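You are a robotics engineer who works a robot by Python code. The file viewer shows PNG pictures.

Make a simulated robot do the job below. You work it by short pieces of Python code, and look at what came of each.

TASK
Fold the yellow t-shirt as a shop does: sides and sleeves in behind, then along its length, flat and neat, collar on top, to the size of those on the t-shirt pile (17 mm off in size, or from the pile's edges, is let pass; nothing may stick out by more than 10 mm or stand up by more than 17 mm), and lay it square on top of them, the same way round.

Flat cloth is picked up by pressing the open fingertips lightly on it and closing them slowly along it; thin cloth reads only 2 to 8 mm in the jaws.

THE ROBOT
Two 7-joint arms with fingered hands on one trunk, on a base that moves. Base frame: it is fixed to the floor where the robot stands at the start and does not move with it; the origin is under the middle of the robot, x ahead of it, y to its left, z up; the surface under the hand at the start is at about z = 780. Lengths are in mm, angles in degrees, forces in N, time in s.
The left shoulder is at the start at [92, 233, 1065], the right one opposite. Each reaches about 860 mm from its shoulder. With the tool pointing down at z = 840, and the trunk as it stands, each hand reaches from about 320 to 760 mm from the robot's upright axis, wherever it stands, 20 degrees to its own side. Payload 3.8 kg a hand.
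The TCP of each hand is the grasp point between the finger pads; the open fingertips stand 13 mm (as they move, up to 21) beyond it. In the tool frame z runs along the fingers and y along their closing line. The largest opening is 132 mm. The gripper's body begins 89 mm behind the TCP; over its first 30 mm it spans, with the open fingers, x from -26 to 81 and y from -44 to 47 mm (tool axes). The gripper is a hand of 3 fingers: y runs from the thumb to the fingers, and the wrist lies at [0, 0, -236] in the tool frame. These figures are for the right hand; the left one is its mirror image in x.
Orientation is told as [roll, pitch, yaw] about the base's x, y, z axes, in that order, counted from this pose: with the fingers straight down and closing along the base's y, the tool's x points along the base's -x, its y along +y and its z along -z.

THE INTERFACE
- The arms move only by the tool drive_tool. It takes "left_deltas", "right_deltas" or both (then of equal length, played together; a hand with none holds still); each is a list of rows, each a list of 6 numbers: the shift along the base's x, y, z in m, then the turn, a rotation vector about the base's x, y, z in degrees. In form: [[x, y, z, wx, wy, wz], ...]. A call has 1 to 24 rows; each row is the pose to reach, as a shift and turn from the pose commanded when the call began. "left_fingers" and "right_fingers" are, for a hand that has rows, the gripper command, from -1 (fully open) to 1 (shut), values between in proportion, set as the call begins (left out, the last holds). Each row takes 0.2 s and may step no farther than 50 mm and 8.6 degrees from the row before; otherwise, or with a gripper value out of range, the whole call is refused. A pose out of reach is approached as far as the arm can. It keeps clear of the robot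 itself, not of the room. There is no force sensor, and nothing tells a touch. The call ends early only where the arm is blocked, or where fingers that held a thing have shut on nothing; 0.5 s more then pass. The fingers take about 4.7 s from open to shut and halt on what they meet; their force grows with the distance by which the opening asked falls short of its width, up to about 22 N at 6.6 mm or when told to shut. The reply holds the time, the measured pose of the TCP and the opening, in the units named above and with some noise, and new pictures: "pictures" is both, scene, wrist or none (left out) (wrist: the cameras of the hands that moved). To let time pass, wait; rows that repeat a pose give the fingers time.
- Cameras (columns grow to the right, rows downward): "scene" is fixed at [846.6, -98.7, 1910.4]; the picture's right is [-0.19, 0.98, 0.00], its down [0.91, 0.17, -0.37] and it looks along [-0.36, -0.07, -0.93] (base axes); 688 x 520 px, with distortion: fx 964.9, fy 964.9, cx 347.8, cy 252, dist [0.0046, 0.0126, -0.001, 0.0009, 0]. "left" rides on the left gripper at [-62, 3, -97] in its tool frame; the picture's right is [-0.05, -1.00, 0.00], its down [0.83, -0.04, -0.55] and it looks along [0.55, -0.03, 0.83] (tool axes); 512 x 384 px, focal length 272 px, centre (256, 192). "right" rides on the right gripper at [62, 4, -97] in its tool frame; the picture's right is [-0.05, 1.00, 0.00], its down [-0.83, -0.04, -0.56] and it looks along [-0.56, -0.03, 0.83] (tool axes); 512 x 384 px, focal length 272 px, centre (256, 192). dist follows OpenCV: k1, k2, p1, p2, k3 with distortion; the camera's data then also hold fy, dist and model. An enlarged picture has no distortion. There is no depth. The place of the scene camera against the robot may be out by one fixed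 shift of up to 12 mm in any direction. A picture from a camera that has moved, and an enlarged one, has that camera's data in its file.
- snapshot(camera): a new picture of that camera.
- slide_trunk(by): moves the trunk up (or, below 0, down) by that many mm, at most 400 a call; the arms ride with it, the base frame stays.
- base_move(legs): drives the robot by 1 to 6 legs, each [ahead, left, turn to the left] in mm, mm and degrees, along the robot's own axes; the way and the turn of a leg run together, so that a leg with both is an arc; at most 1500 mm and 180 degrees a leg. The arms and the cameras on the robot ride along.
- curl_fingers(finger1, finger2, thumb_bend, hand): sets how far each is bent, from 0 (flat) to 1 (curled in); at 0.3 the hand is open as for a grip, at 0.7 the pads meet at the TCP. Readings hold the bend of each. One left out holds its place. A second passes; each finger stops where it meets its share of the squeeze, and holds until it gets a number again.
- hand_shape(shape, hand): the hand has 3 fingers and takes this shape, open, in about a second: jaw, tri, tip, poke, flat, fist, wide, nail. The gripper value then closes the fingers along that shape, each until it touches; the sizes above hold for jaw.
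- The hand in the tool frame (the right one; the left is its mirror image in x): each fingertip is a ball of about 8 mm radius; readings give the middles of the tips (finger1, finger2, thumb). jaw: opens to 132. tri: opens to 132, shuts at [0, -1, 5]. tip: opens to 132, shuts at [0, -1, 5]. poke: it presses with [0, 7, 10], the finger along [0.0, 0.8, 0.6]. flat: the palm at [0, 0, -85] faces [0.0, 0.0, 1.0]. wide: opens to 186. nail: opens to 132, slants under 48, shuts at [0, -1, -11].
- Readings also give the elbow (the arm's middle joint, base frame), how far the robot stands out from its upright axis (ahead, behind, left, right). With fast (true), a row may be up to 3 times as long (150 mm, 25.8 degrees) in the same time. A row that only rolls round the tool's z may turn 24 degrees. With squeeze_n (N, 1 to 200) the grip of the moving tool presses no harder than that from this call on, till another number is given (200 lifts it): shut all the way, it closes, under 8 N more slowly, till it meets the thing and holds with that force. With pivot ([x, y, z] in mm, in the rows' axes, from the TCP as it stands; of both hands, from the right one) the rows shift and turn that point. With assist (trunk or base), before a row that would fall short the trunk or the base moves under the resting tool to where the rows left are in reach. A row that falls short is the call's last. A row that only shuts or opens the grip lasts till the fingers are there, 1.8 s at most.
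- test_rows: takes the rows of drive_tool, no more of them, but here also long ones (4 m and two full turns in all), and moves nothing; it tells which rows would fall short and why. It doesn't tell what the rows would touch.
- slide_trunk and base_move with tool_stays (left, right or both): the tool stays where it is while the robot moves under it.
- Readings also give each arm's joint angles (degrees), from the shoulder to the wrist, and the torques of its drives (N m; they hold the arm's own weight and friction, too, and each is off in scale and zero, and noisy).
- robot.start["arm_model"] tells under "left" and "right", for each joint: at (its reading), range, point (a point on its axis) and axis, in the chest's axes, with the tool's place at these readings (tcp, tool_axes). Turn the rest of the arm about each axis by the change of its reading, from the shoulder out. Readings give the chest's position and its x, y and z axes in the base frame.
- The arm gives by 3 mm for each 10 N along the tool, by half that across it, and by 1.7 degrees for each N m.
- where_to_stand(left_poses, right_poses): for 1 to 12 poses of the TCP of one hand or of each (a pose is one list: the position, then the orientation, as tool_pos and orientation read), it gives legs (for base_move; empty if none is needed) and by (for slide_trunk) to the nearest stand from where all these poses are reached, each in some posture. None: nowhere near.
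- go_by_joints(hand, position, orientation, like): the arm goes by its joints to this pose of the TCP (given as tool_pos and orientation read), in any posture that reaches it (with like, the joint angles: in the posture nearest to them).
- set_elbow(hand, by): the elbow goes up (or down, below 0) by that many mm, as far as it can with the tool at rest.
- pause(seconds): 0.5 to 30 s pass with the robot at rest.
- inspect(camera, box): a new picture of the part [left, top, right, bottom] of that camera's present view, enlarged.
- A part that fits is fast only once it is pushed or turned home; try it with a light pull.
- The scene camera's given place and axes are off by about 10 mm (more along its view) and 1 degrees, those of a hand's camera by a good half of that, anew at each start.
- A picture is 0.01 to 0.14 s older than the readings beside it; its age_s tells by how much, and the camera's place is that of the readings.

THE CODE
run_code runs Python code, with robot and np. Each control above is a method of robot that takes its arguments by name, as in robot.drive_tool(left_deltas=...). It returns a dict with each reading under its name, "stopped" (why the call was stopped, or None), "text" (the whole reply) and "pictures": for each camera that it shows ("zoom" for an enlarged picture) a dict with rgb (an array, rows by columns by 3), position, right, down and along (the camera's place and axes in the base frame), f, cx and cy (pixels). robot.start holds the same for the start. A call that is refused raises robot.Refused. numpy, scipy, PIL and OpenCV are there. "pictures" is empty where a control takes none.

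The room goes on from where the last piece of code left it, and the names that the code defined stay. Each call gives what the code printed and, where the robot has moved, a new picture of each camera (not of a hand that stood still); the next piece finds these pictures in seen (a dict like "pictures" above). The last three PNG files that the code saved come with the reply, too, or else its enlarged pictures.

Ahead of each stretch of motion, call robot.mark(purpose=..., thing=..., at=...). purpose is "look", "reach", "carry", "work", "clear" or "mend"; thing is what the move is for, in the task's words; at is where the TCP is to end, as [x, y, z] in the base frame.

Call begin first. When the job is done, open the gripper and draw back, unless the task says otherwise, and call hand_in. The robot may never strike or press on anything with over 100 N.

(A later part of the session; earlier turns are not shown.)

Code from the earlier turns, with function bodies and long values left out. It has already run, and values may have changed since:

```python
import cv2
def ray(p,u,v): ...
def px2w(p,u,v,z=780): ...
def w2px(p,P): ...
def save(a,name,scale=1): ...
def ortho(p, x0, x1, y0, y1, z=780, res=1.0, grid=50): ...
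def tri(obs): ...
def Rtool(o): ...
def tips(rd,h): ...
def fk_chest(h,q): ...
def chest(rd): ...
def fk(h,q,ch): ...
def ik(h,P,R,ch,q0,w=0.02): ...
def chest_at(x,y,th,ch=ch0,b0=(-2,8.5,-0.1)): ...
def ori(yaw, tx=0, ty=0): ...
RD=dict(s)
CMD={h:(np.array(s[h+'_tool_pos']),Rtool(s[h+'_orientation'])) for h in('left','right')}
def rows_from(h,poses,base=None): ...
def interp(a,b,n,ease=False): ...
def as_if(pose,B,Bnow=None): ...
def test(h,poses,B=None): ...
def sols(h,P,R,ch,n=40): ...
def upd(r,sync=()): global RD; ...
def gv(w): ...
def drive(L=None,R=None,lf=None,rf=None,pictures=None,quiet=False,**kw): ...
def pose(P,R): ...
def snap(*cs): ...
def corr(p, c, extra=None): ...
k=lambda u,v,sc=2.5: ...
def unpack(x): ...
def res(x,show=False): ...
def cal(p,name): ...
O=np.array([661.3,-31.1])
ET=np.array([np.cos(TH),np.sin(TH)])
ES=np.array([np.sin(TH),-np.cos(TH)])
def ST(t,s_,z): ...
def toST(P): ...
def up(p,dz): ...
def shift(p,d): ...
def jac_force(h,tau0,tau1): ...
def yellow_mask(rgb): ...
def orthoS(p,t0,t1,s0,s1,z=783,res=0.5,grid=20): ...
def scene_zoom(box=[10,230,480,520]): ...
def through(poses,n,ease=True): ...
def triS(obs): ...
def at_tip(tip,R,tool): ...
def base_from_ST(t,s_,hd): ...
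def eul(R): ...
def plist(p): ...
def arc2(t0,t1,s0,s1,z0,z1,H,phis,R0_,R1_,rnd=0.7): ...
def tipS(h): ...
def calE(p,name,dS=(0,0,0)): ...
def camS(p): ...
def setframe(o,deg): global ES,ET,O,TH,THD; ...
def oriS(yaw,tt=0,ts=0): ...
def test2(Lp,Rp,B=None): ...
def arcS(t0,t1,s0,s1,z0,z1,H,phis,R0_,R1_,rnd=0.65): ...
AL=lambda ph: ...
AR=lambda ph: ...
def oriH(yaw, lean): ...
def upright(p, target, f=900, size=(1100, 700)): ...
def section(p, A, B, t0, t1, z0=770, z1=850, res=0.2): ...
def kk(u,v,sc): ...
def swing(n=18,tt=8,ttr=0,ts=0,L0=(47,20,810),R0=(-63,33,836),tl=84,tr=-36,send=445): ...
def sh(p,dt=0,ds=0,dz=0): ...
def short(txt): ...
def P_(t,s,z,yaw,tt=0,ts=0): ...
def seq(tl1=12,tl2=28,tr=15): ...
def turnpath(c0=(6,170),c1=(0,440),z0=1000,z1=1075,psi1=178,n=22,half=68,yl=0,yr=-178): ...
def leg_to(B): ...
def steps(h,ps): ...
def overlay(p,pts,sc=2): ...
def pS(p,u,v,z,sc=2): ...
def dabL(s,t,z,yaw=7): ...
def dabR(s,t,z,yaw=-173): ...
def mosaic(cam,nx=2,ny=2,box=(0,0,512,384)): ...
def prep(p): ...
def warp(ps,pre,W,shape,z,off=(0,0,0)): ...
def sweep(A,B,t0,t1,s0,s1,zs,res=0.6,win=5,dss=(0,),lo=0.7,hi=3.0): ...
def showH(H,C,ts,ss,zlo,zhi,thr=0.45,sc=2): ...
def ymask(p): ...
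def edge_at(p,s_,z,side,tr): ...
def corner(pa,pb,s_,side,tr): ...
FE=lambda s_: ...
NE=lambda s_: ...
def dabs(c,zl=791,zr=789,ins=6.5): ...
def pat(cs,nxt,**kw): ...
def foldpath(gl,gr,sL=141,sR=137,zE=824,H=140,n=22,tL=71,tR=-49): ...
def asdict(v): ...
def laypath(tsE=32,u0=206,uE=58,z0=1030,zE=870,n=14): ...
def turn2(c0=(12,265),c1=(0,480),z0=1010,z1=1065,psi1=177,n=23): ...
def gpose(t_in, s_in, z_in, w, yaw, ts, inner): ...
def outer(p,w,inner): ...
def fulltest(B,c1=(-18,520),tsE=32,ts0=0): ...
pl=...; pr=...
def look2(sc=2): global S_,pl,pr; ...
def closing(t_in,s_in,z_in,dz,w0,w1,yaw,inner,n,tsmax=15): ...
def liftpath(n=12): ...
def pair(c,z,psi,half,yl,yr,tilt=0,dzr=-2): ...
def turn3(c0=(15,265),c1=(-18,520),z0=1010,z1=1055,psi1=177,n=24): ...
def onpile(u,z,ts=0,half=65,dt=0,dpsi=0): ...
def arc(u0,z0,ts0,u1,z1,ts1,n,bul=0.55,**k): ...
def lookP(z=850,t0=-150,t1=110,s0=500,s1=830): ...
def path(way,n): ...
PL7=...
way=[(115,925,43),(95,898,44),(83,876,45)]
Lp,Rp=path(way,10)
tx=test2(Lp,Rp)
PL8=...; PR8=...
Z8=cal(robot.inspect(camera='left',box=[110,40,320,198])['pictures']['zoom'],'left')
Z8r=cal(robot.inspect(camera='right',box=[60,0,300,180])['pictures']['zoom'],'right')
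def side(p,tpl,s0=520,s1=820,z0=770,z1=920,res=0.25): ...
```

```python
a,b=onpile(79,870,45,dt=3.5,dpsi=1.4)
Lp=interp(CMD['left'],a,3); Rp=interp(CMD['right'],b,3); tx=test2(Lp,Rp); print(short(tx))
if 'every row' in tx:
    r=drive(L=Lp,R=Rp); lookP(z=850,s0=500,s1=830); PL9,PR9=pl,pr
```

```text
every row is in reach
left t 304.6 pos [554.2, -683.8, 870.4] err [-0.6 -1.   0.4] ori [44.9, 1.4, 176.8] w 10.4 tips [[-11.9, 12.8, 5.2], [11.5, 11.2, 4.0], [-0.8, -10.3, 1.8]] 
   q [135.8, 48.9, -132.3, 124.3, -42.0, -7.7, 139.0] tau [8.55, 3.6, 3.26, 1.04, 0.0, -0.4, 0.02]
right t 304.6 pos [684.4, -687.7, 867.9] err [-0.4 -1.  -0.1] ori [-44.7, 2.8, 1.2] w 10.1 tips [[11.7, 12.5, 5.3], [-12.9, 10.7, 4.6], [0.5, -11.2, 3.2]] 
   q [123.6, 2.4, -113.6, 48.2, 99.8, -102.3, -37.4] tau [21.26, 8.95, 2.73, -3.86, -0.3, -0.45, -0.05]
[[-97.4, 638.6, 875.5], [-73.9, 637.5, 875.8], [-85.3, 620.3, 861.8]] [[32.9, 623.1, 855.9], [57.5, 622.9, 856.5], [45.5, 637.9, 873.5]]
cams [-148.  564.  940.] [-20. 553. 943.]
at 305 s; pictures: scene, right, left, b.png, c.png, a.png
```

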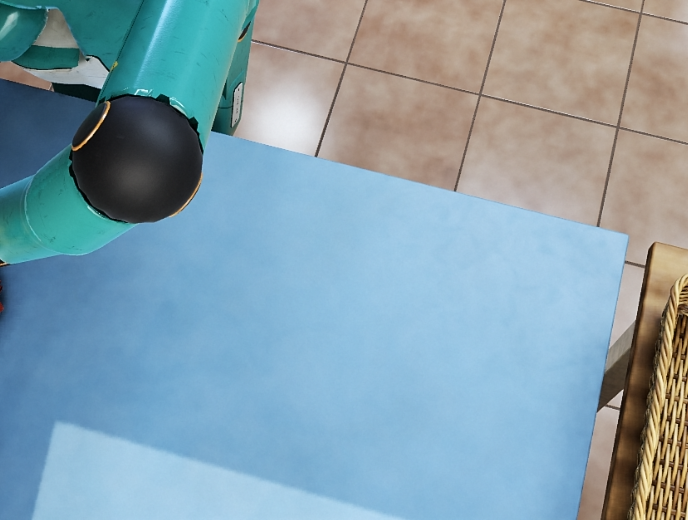

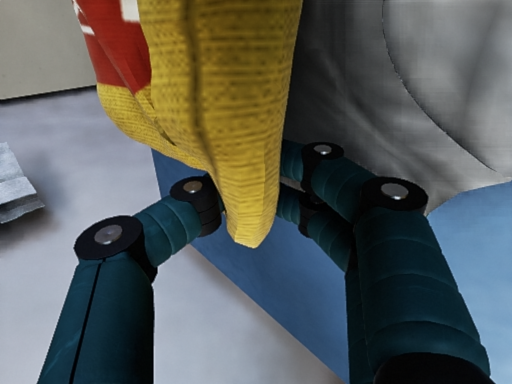

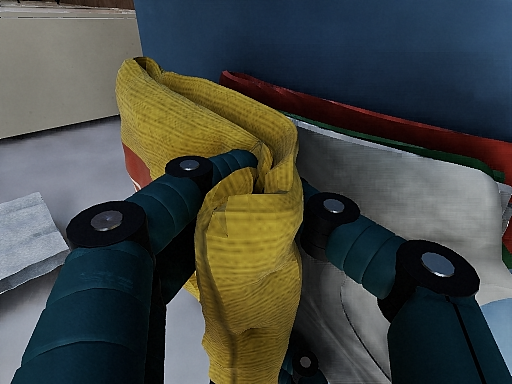

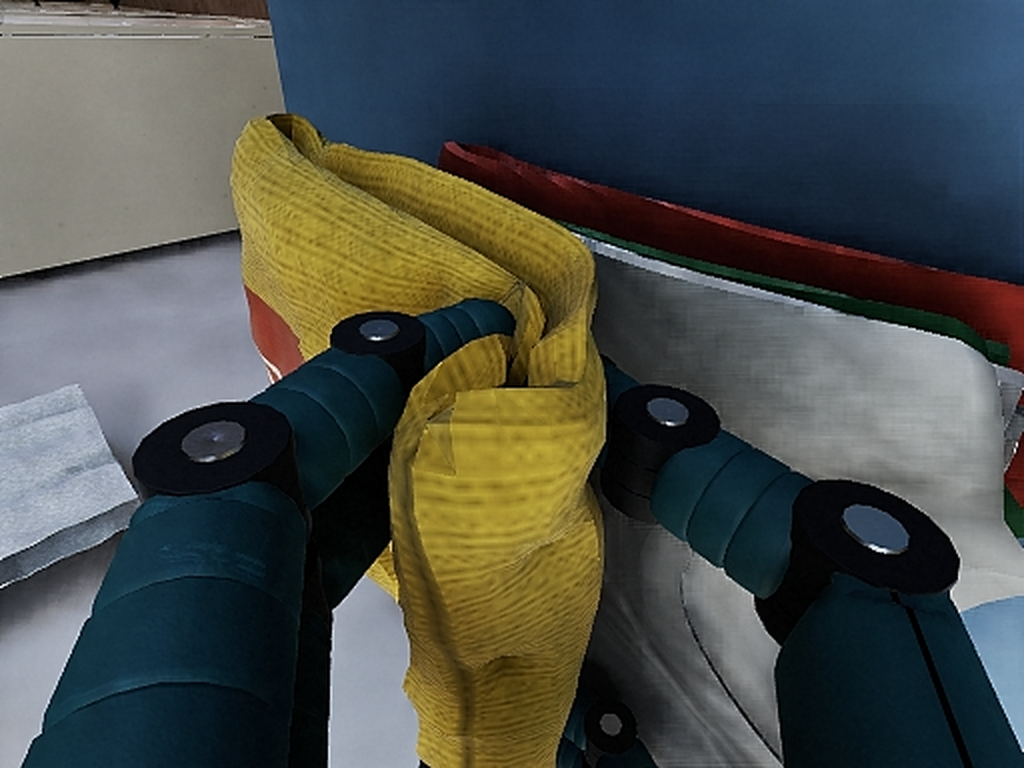

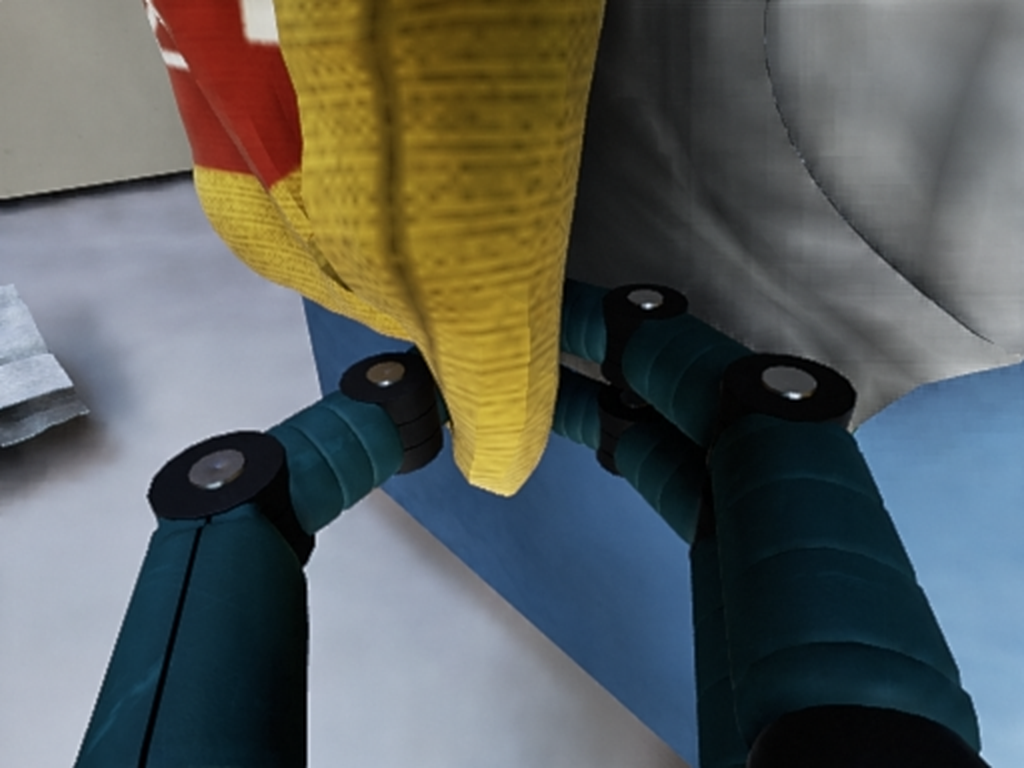

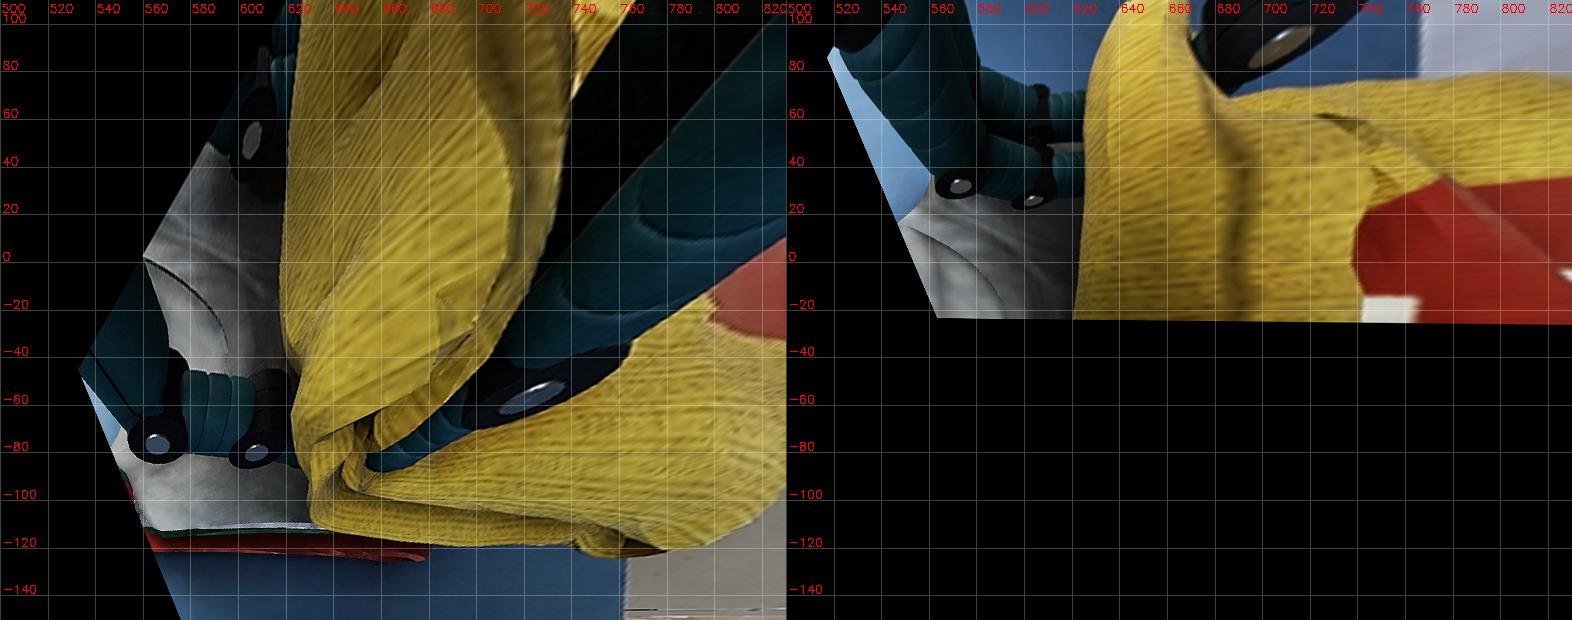

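```python
def ori_p(h,ts,dpsi=1.4): return onpile(0,0,ts,dpsi=dpsi)[0 if h=='left' else 1][1]
def top_tool(h,g): return [0,g/2,4.6] if h=='left' else [0,-g/2,3.5]
def low_tool(h,g): return [0,-g/2,3.2] if h=='left' else [0,g/2,4.8]
def rel_pose(h,t_,s_top,z_low,g,ts):
    R=ori_p(h,ts); a=R@np.array(top_tool(h,g),float); b=R@np.array(low_tool(h,g),float)
    P=ST(t_,s_top,0)-a; P[2]=z_low-b[2]; return (P,R)
gs=[24,24,29,35,40,46,52,57,63,68,74,80]; tss=[45,45,42,38,34,30,26,23,20,17.5,15.5,14]
Lp=[rel_pose('left',-85.3,637.3,zl,g,ts) for g,ts,zl in zip(gs,tss,np.linspace(860.5,859,12))]
Rp=[rel_pose('right',45.7,637,zl,g,ts) for g,ts,zl in zip(gs,tss,np.linspace(856.3,856,12))]
Lp[0]=Lp[1]=CMD['left']; Rp[0]=Rp[1]=CMD['right']
for h,ps in(('left',Lp),('right',Rp)):
    print(h,steps(h,ps))
    for p,g in list(zip(ps,gs))[1::2]:
        X=p[0]+p[1]@np.array(top_tool(h,g),float); Y=p[0]+p[1]@np.array(low_tool(h,g),float); print(np.r_[toST(X),X[2]].round(0),np.r_[toST(Y),Y[2]].round(0))
tx=test2(Lp+[sh(Lp[-1],0,-60,-8)],Rp+[sh(Rp[-1],0,-60,-8)]); print(short(tx))
```

```text
left (np.float64(3.1717942033296502), np.float64(4.00000000000001))
[-85. 637. 875.] [-84. 619. 859.]
[-85. 637. 881.] [-84. 609. 860.]
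[-85. 637. 882.] [-83. 597. 860.]
[-85. 637. 881.] [-83. 584. 860.]
[-85. 637. 878.] [-82. 572. 859.]
[-85. 637. 877.] [-82. 559. 859.]
right (np.float64(3.2854926002065334), np.float64(4.00000000000001))
[ 46. 638. 874.] [ 45. 622. 856.]
[ 46. 637. 879.] [ 44. 610. 856.]
[ 46. 637. 880.] [ 43. 598. 856.]
[ 46. 637. 880.] [ 42. 585. 856.]
[ 46. 637. 878.] [ 42. 573. 856.]
[ 46. 637. 877.] [ 41. 560. 856.]
every row is in reach
at 307 s; pictures: scene
```

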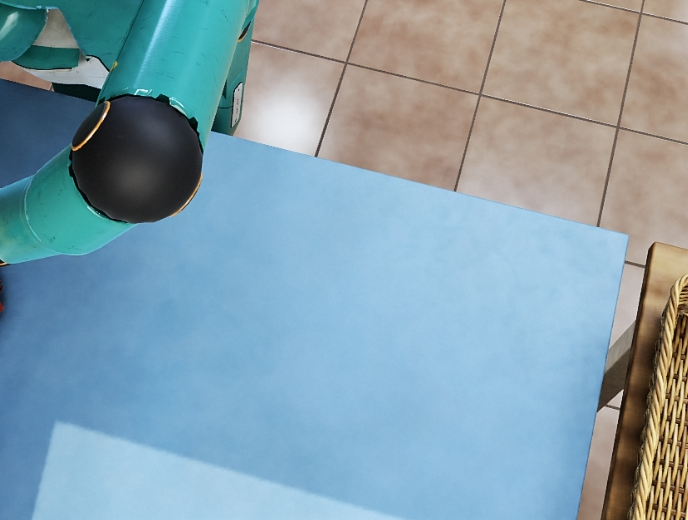

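```python
if 'every row' in tx:
    robot.mark(purpose='clear',thing='collar end of the yellow t-shirt',at=Lp[-1][0].round().tolist())
    r=drive(L=Lp,R=Rp,lf=gv(64),rf=gv(64)); lookP(z=860,s0=500,s1=830); PL10,PR10=pl,pr
```

```text
left t 311.0 pos [556.2, -656.3, 872.7] err [ 0.  -1.4  0.9] ori [14.1, 0.5, 176.3] w 47.3 tips [[-11.8, 28.3, 4.2], [11.9, 28.4, 4.7], [-0.4, -34.0, 2.7]] 
   q [156.9, 28.7, -141.0, 116.5, -28.2, 16.1, 148.1] tau [7.64, 5.87, 1.72, -0.8, 0.04, -0.09, -0.1]
right t 311.0 pos [682.8, -659.2, 871.0] err [-0.1 -1.9  0.7] ori [-14.0, 1.1, 2.3] w 48.6 tips [[12.5, 32.2, 4.7], [-12.5, 38.3, 5.1], [-0.5, -28.5, 3.5]] 
   q [125.0, 22.7, -102.3, 70.2, 105.9, -82.2, -33.0] tau [20.45, 7.54, 4.88, -3.42, 0.0, -0.4, -0.05]
[[-96.5, 626.7, 875.4], [-72.8, 628.0, 875.2], [-82.3, 566.5, 861.8]] [[28.7, 570.0, 858.9], [53.3, 562.7, 856.5], [45.5, 627.7, 874.5]]
cams [-147.  581.  965.] [-23. 573. 973.]
at 311 s; pictures: scene, right, left, b.png, c.png, a.png
```

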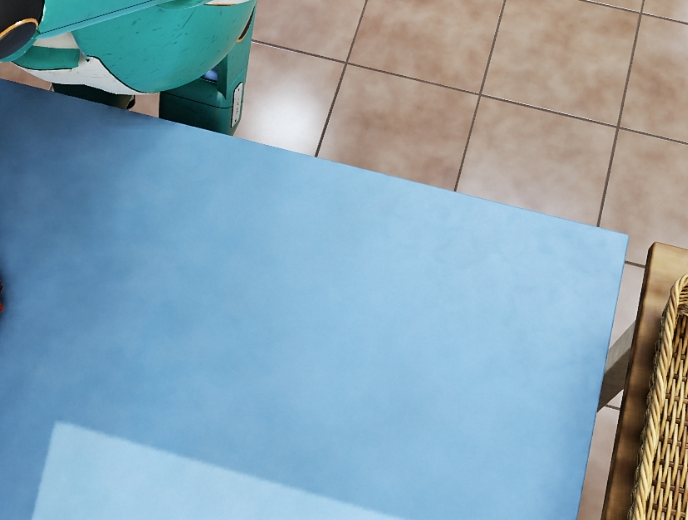

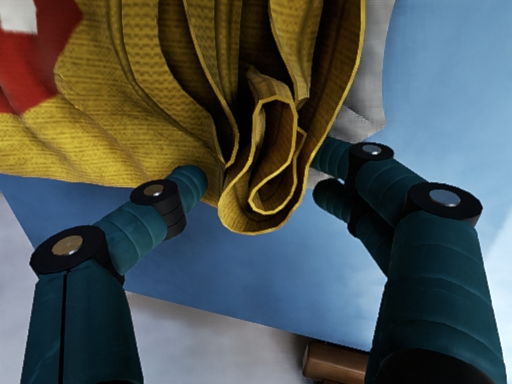

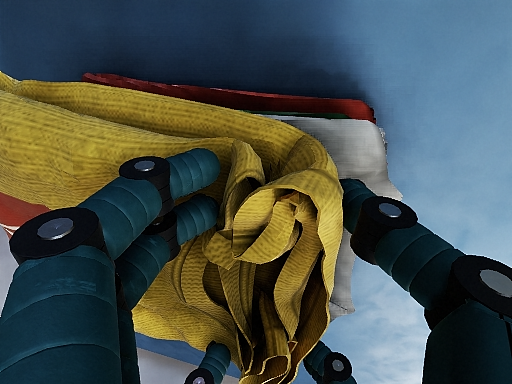

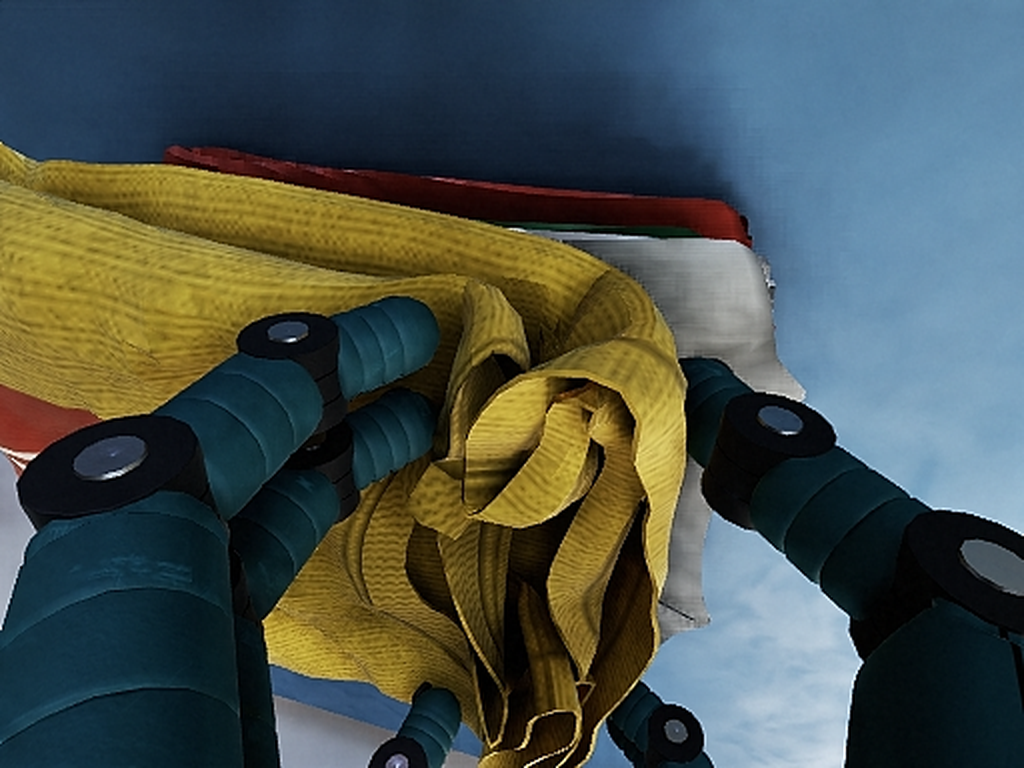

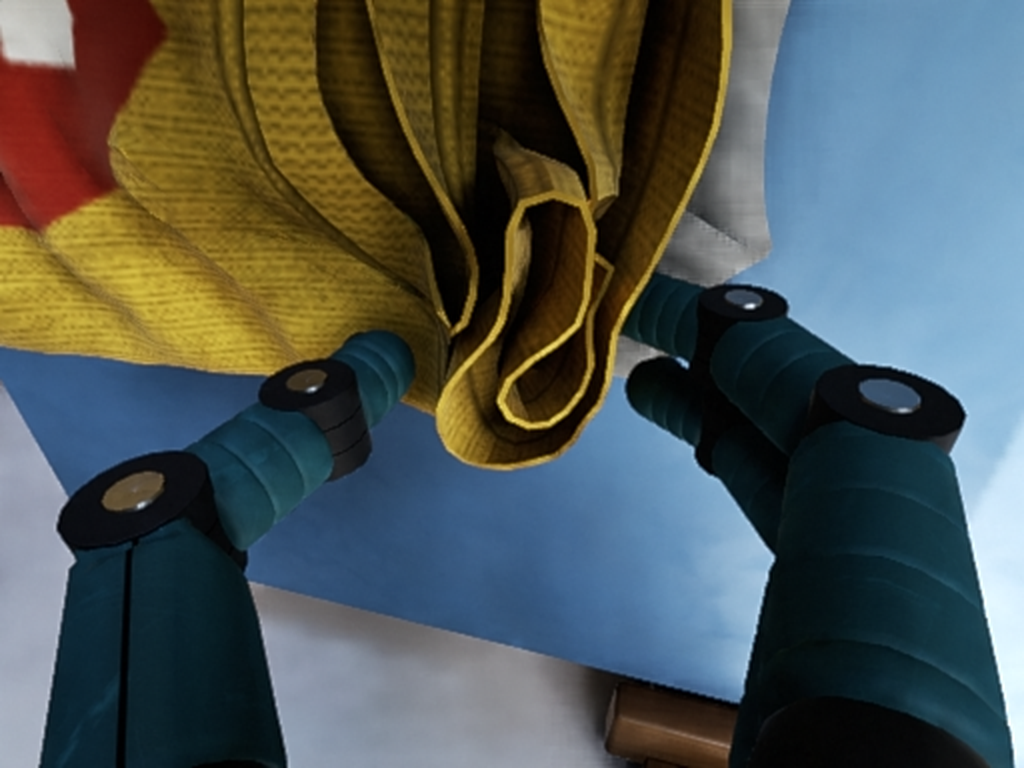

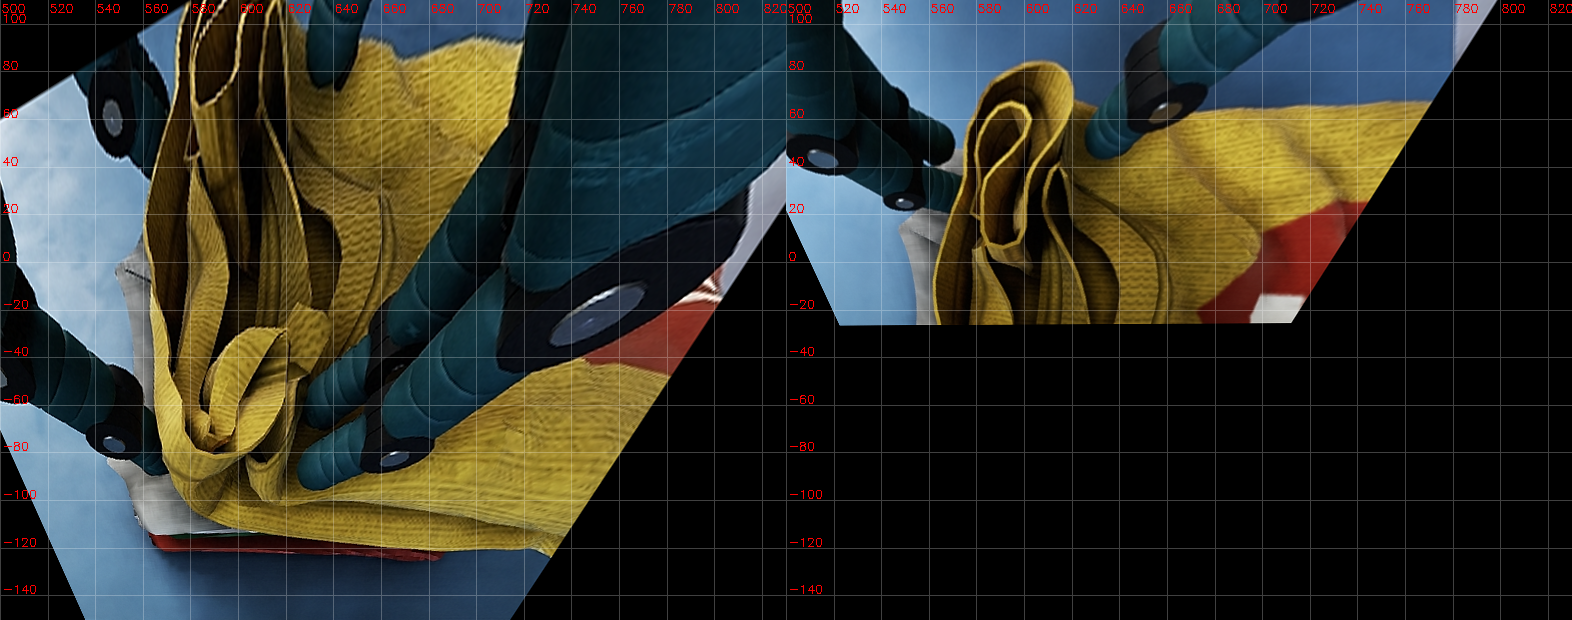

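```python
ZL=cal(robot.inspect(camera='left',box=[170,234,370,384])['pictures']['zoom'],'left'); ZR=cal(robot.inspect(camera='right',box=[130,0,400,202])['pictures']['zoom'],'right')
ZL2=cal(robot.inspect(camera='left',box=[170,120,370,270])['pictures']['zoom'],'left')
save(ZL['rgb'],'a.png',2); save(ZL2['rgb'],'b.png',2); save(ZR['rgb'],'c.png',2)
def shifted(p,dt=0,ds=0,dz=0):
    q=dict(p); q['position']=np.array(p['position'])+np.r_[dt*ET+ds*ES,dz]; return q
print('white tip',triS([(PL10,*kk(710,622,2)),(shifted(PR10,8),*kk(772,248,2))]))
print('collar tip',triS([(PL10,*kk(495,745,2)),(shifted(PR10,8),*kk(455,332,2))]))
print('flap seam',triS([(PL10,*kk(580,685,2)),(shifted(PR10,8),*kk(600,210,2))]))
print('inner loop',triS([(PL10,*kk(535,718,2)),(shifted(PR10,8),*kk(535,200,2))]))
print(RD['left_grip_width'],RD['right_grip_width'])
```

```text
white tip (array([ 29.3, 540.8, 835.9]), [[-0.6, -0.2], [1.0, 0.1]])
collar tip (array([ 31.4, 603.1, 891.6]), [[1.4, -0.2], [-2.3, 0.1]])
flap seam (array([ 11.6, 580.8, 878.7]), [[1.8, 0.3], [-3.1, -0.1]])
inner loop (array([  7. , 590.4, 892.5]), [[3.5, 0.2], [-6.3, -0.0]])
47.3 48.6
at 312 s; pictures: a.png, b.png, c.png
```

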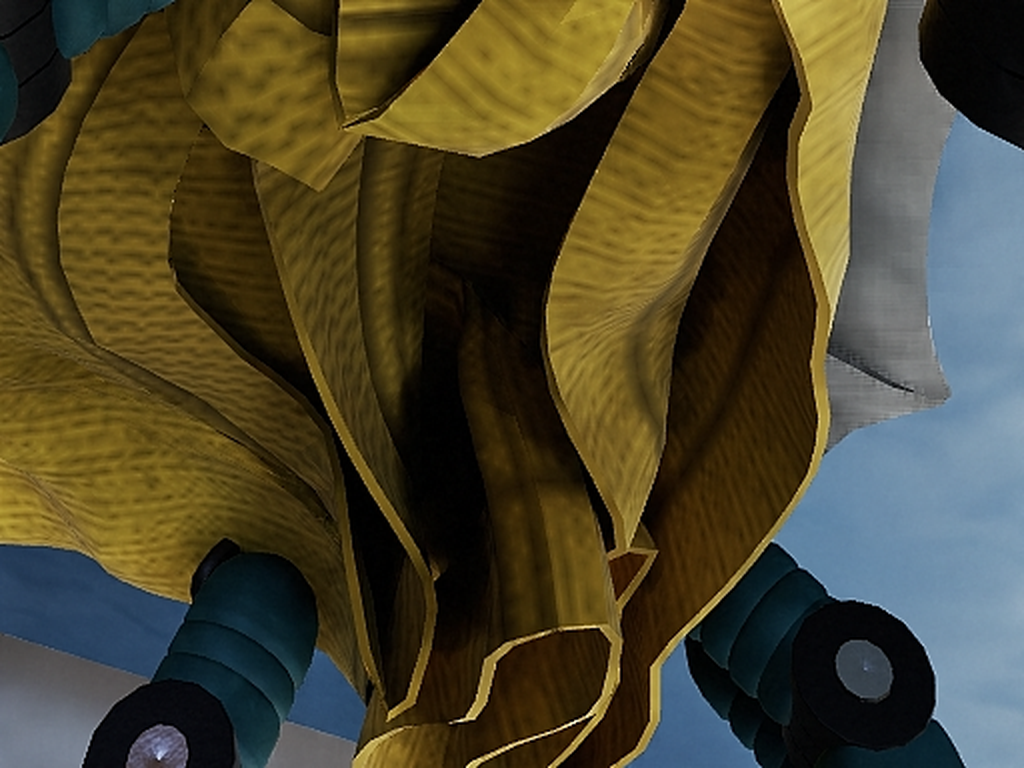

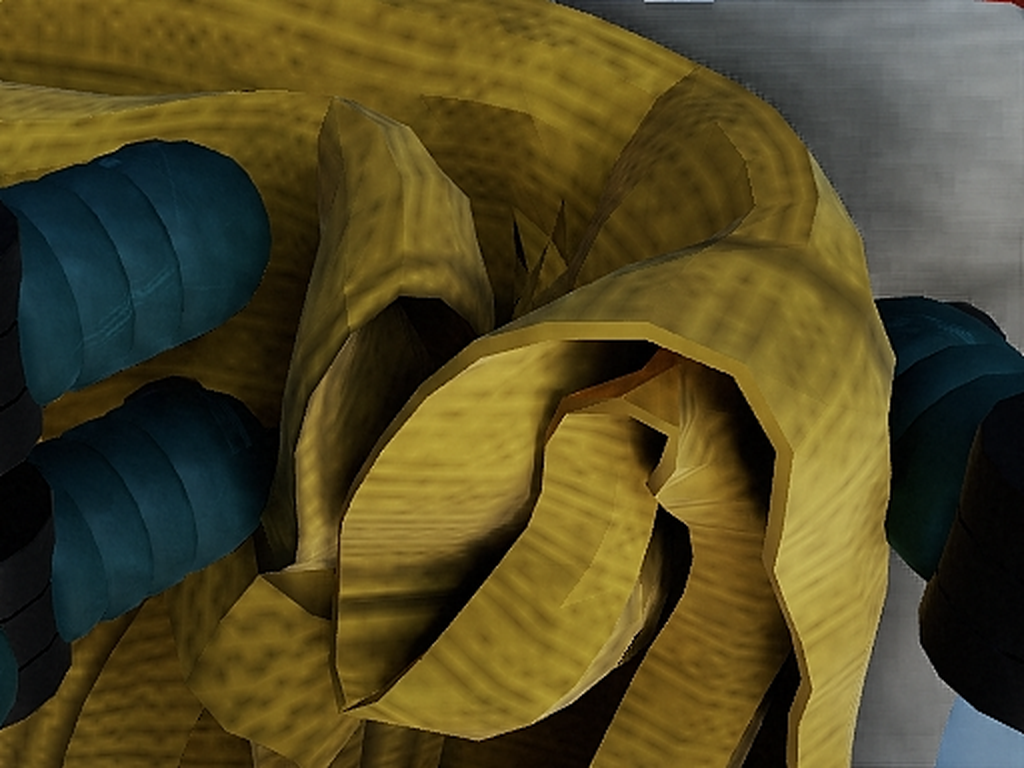

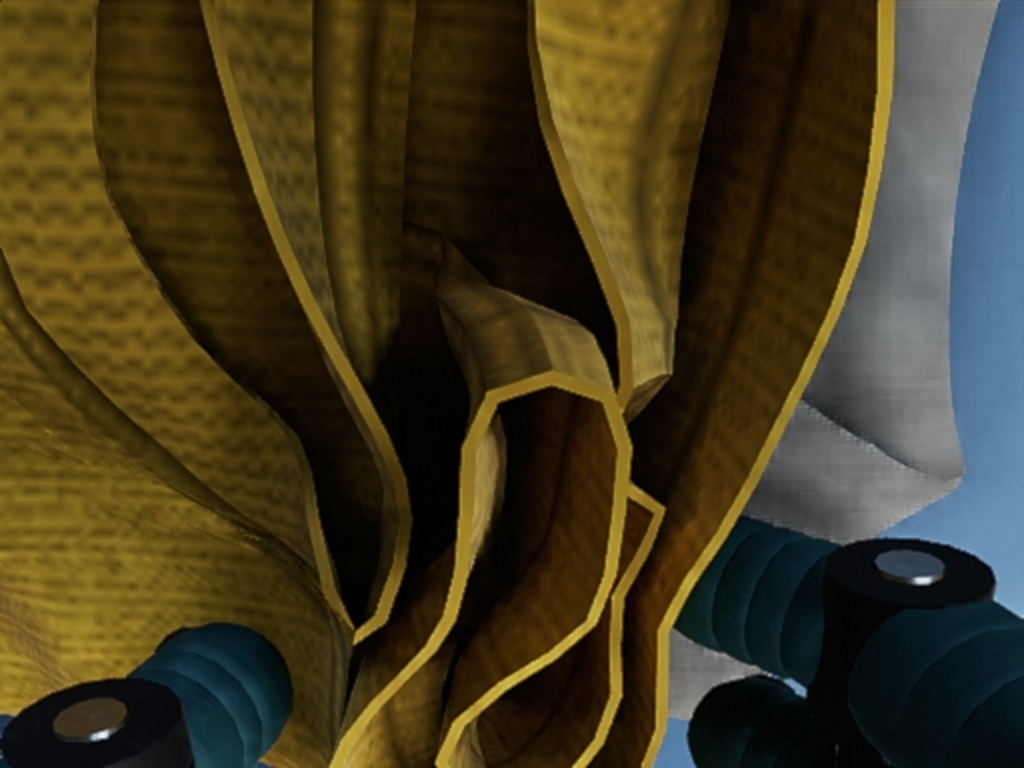

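```python
a=sh(CMD['left'],1,-40,1); b=sh(CMD['right'],1,-40,0)
Lp=interp(CMD['left'],a,8,True); Rp=interp(CMD['right'],b,8,True); tx=test2(Lp,Rp); print(short(tx))
if 'every row' in tx:
    robot.mark(purpose='work',thing='collar end of the yellow t-shirt',at=a[0].round().tolist())
    r=drive(L=Lp,R=Rp,lf=gv(64),rf=gv(64),squeeze_n=20); lookP(z=855,s0=480,s1=810); PL11,PR11=pl,pr
```

```text
every row is in reach
left t 313.6 pos [558.0, -615.7, 872.6] err [ 0.1 -0.8 -0.2] ori [14.1, 0.5, 176.3] w 62.9 tips [[-12.2, 39.3, 4.6], [12.3, 39.8, 6.5], [0.5, -41.8, 4.3]] 
   q [157.7, 33.7, -145.1, 121.6, -30.0, 14.1, 144.9] tau [7.36, 5.0, 1.52, -0.72, 0.09, -0.04, -0.03]
right t 313.6 pos [684.1, -618.8, 870.3] err [-0.6 -1.4 -0. ] ori [-14.1, 1.2, 2.3] w 63.4 tips [[12.5, 40.9, 6.4], [-12.0, 40.5, 5.2], [0.3, -40.3, 4.2]] 
   q [125.4, 15.7, -101.8, 62.5, 107.5, -83.7, -33.5] tau [21.69, 8.67, 4.32, -3.19, -0.02, -0.23, -0.01]
[[-96.4, 596.8, 877.6], [-72.0, 598.9, 876.1], [-80.0, 518.7, 858.3]] [[28.7, 521.6, 854.4], [53.2, 520.2, 855.1], [45.9, 598.9, 876.0]]
cams [-146.  540.  964.] [-22. 533. 972.]
at 314 s; pictures: scene, right, left, b.png, c.png, a.png
```

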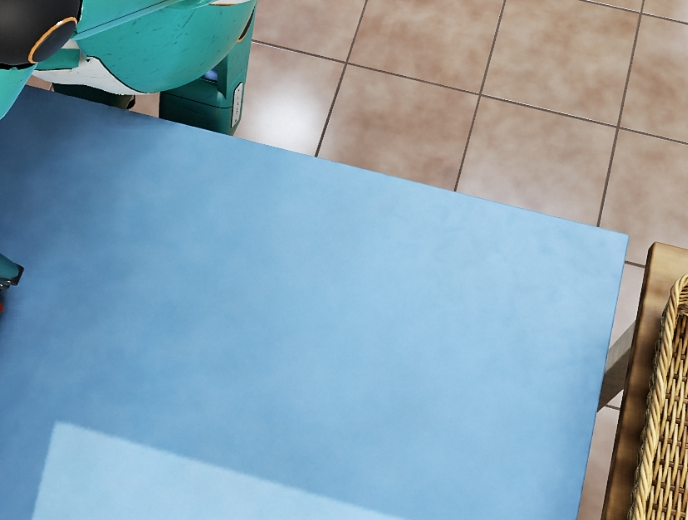

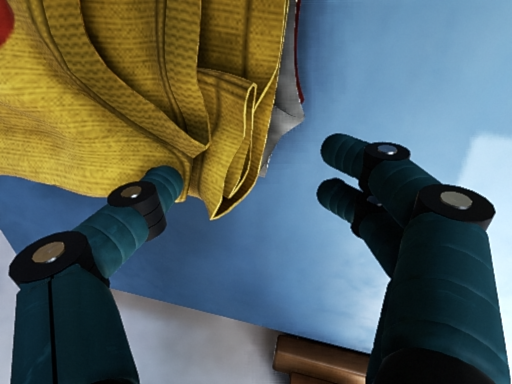

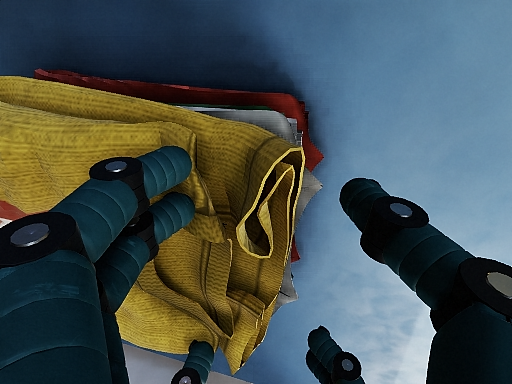

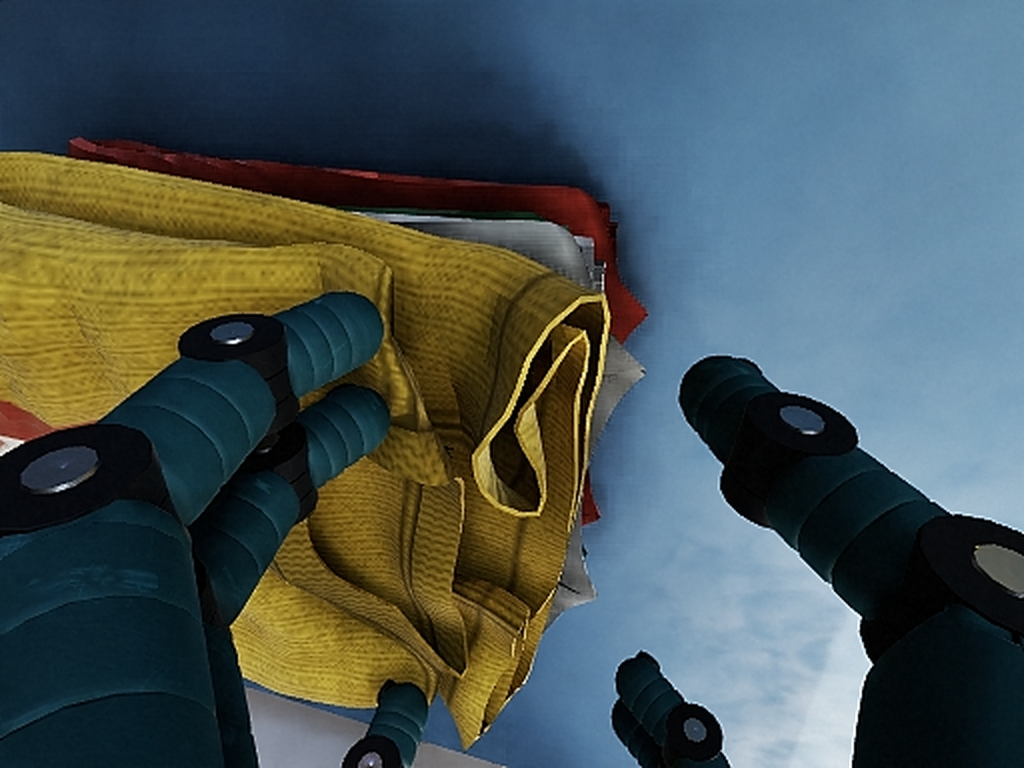

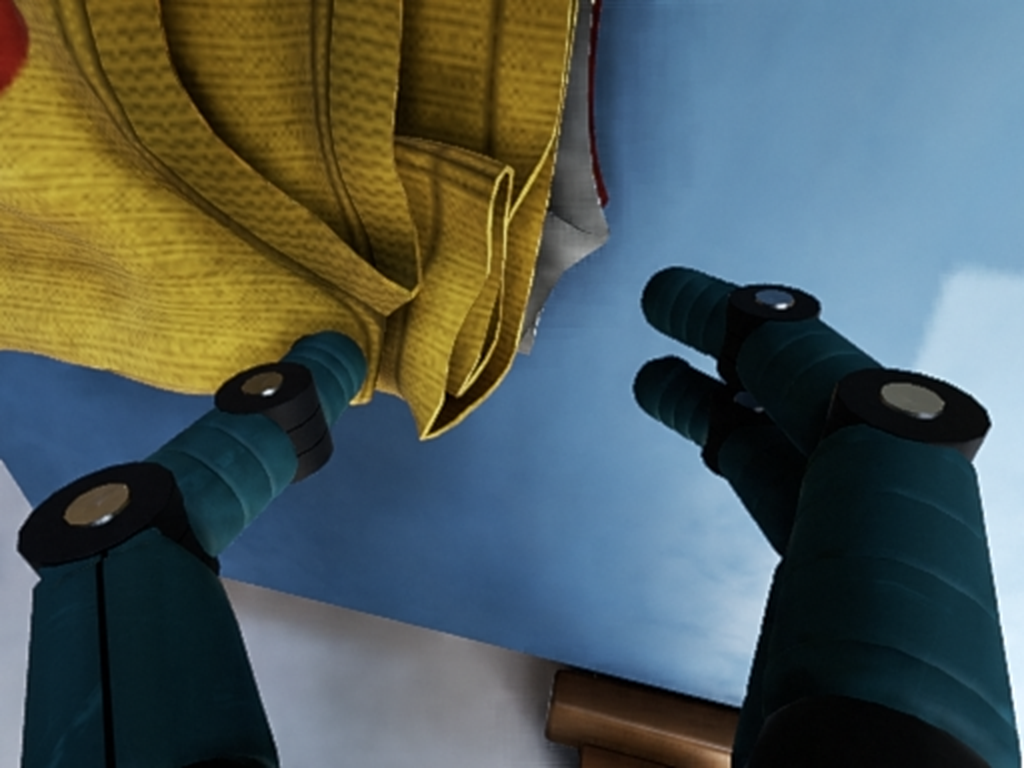

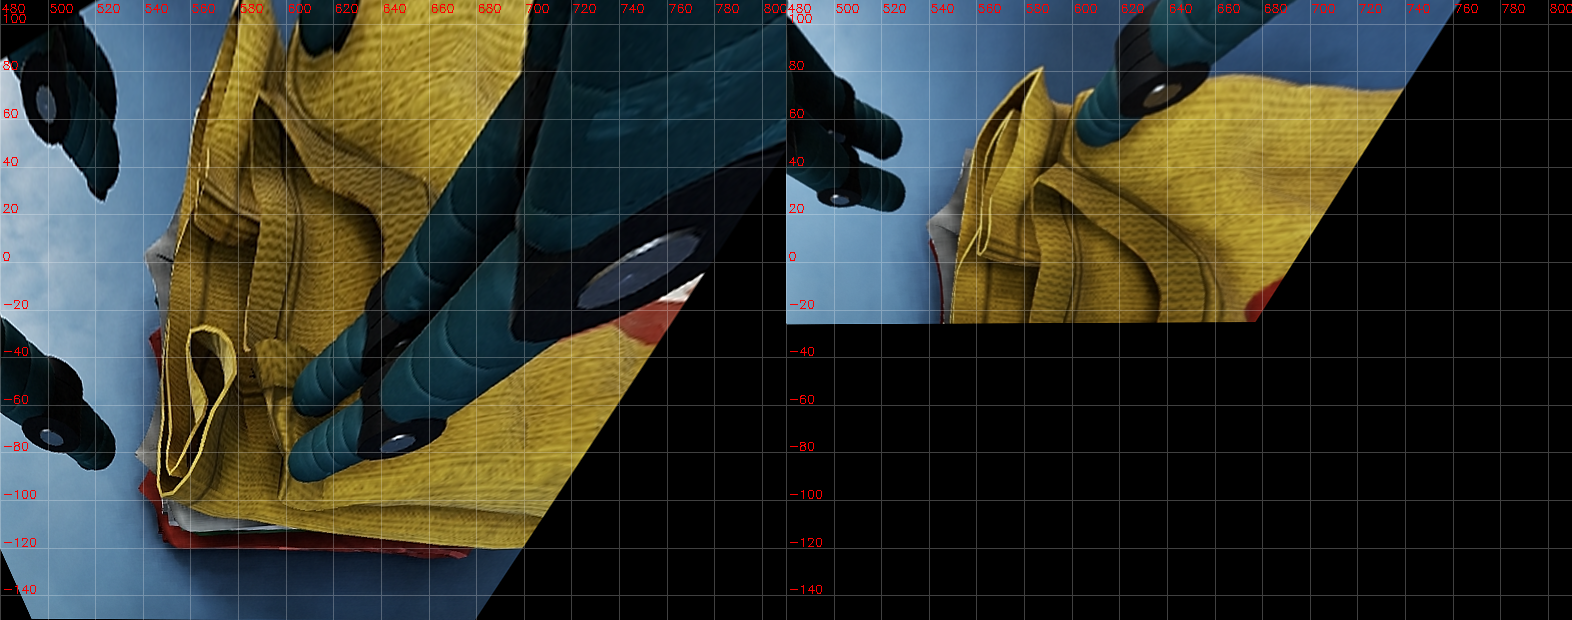

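```python
ZL=cal(robot.inspect(camera='left',box=[150,234,350,384])['pictures']['zoom'],'left'); ZR=cal(robot.inspect(camera='right',box=[100,20,370,222])['pictures']['zoom'],'right')
ZL2=cal(robot.inspect(camera='left',box=[140,110,350,268])['pictures']['zoom'],'left')
save(ZL['rgb'],'a.png',2); save(ZL2['rgb'],'b.png',2); save(ZR['rgb'],'c.png',2)
R8=shifted(PR11,8)
print('white tip',triS([(PL11,*kk(597,600,2)),(R8,*kk(608,238,2))]), triS([(PL11,*kk(597,600,2)),(PL10,*kk(710,622,2))]), triS([(PL11,*kk(646,372,2)),(PL10,*kk(806,396,2))]))
print('collar tip',triS([(PL11,*kk(464,678,2)),(R8,*kk(413,297,2))]))
print('hem far corner',triS([(PL11,*kk(467,750,2)),(R8,*kk(422,440,2))]))
print('flap seam',triS([(PL11,*kk(528,607,2)),(R8,*kk(510,168,2))]))
```

```text
white tip (array([ 30.5, 539.8, 836.2]), [[0.1, 0.0], [-0.1, -0.0]]) (array([ 31.9, 539.9, 834.6]), [[0.1, -0.7], [-0.0, 0.7]]) (array([-67.9, 535.5, 834.2]), [[-0.1, 0.3], [0.1, -0.4]])
collar tip (array([ 34.9, 578.3, 873.1]), [[1.4, -0.3], [-2.2, 0.2]])
hem far corner (array([ 67.9, 576.3, 880.5]), [[1.4, -0.3], [-2.2, 0.3]])
flap seam (array([ 10.6, 560.6, 858.6]), [[1.1, -0.0], [-1.7, 0.0]])
at 314 s; pictures: a.png, b.png, c.png
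```

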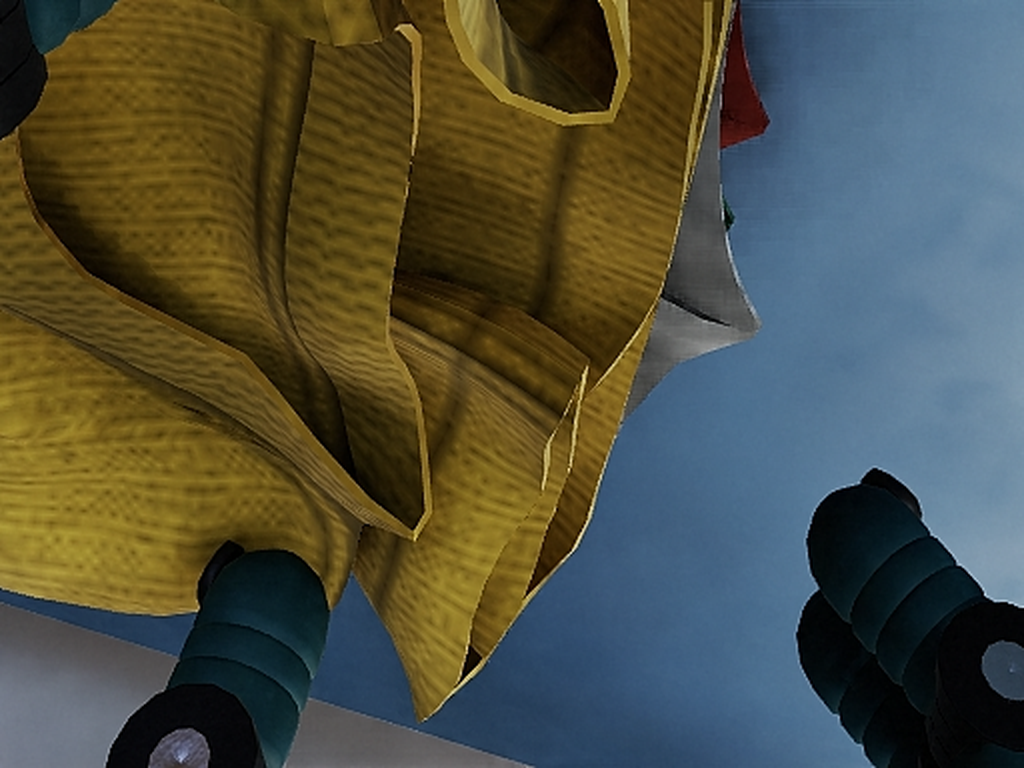

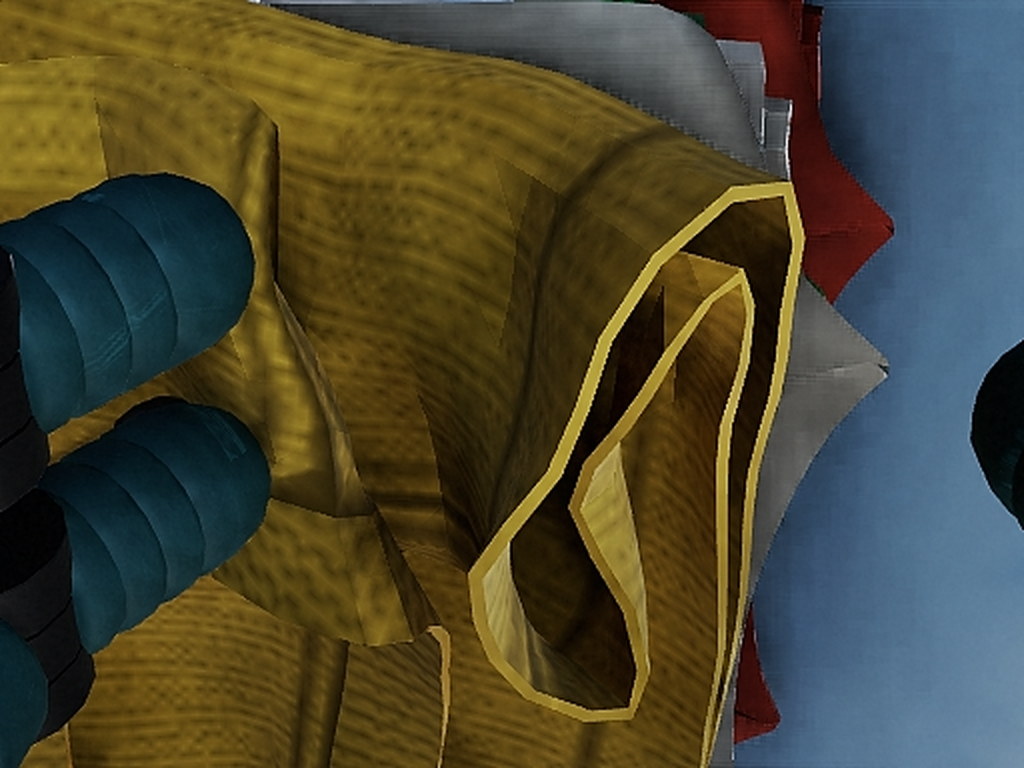

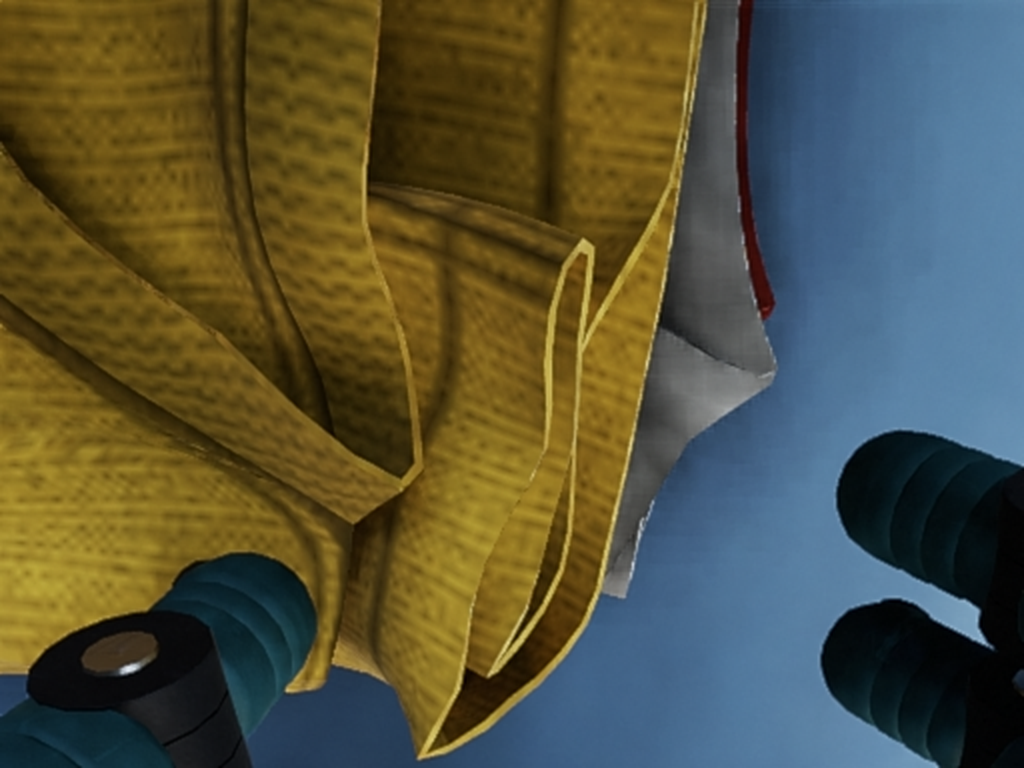

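```python
def rear(h): 
    T=tips(RD,h); X=(T[0]+T[1])/2 if h=='left' else T[2]
    return np.r_[toST(X),X[2]]
def by_rear(h,pts):
    c=rear(h); base=CMD[h]; e=np.array(RD[h+'_tool_pos'])-base[0]; c=c-np.r_[e[:2]@ET,e[:2]@ES,e[2]]
    return [sh(base,p[0]-c[0],p[1]-c[1],p[2]-c[2]) for p in pts]
print(rear('left'),rear('right'))
wl_=[(-79,586,879),(-75,572,874),(-75,562,864),(-75,558,853)]
wr_=[(50,589,879),(53,575,874),(53,566,863),(53,562,851)]
Lp=through([CMD['left']]+by_rear('left',wl_),9); Rp=through([CMD['right']]+by_rear('right',wr_),9)
print(steps('left',Lp)); tx=test2(Lp,Rp); print(short(tx))
if 'every row' in tx:
    robot.mark(purpose='work',thing='hem of the yellow t-shirt',at=Lp[-1][0].round().tolist())
    r=drive(L=Lp,R=Rp); lookP(z=850,s0=480,s1=810); PL12,PR12=pl,pr
```

```text
[-84.18236448 597.84190165 876.85245845] [ 45.94181865 598.89940581 876.04924543]
(np.float64(7.417185446391179), np.float64(2.4847443501976216e-17))
every row is in reach
left t 315.8 pos [567.4, -577.8, 851.0] err [-0.5 -1.8  2.3] ori [14.5, 0.5, 176.3] w 64.5 tips [[-12.1, 40.7, 4.8], [12.0, 40.9, 4.9], [0.5, -41.8, 4.3]] 
   q [152.8, 40.5, -146.7, 123.7, -49.1, 13.1, 155.5] tau [6.09, 3.31, 0.42, 0.83, -0.06, 0.15, -0.02]
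right t 315.8 pos [691.7, -583.7, 846.7] err [-0.2 -1.7  1.4] ori [-14.2, 1.1, 2.2] w 64.5 tips [[12.5, 40.9, 6.4], [-12.0, 40.5, 5.2], [0.5, -41.8, 4.3]] 
   q [123.0, 6.7, -101.8, 50.1, 107.1, -84.6, -36.4] tau [18.84, 7.28, 3.33, -3.36, 0.13, -0.03, 0.0]
[[-87.7, 560.1, 856.4], [-63.6, 561.4, 856.6], [-71.3, 480.8, 836.4]] [[35.7, 486.3, 830.7], [60.2, 485.0, 831.5], [52.7, 565.1, 852.8]]
cams [-137.  501.  943.] [-16. 497. 949.]
at 316 s; pictures: scene, right, left, b.png, c.png, a.png
```

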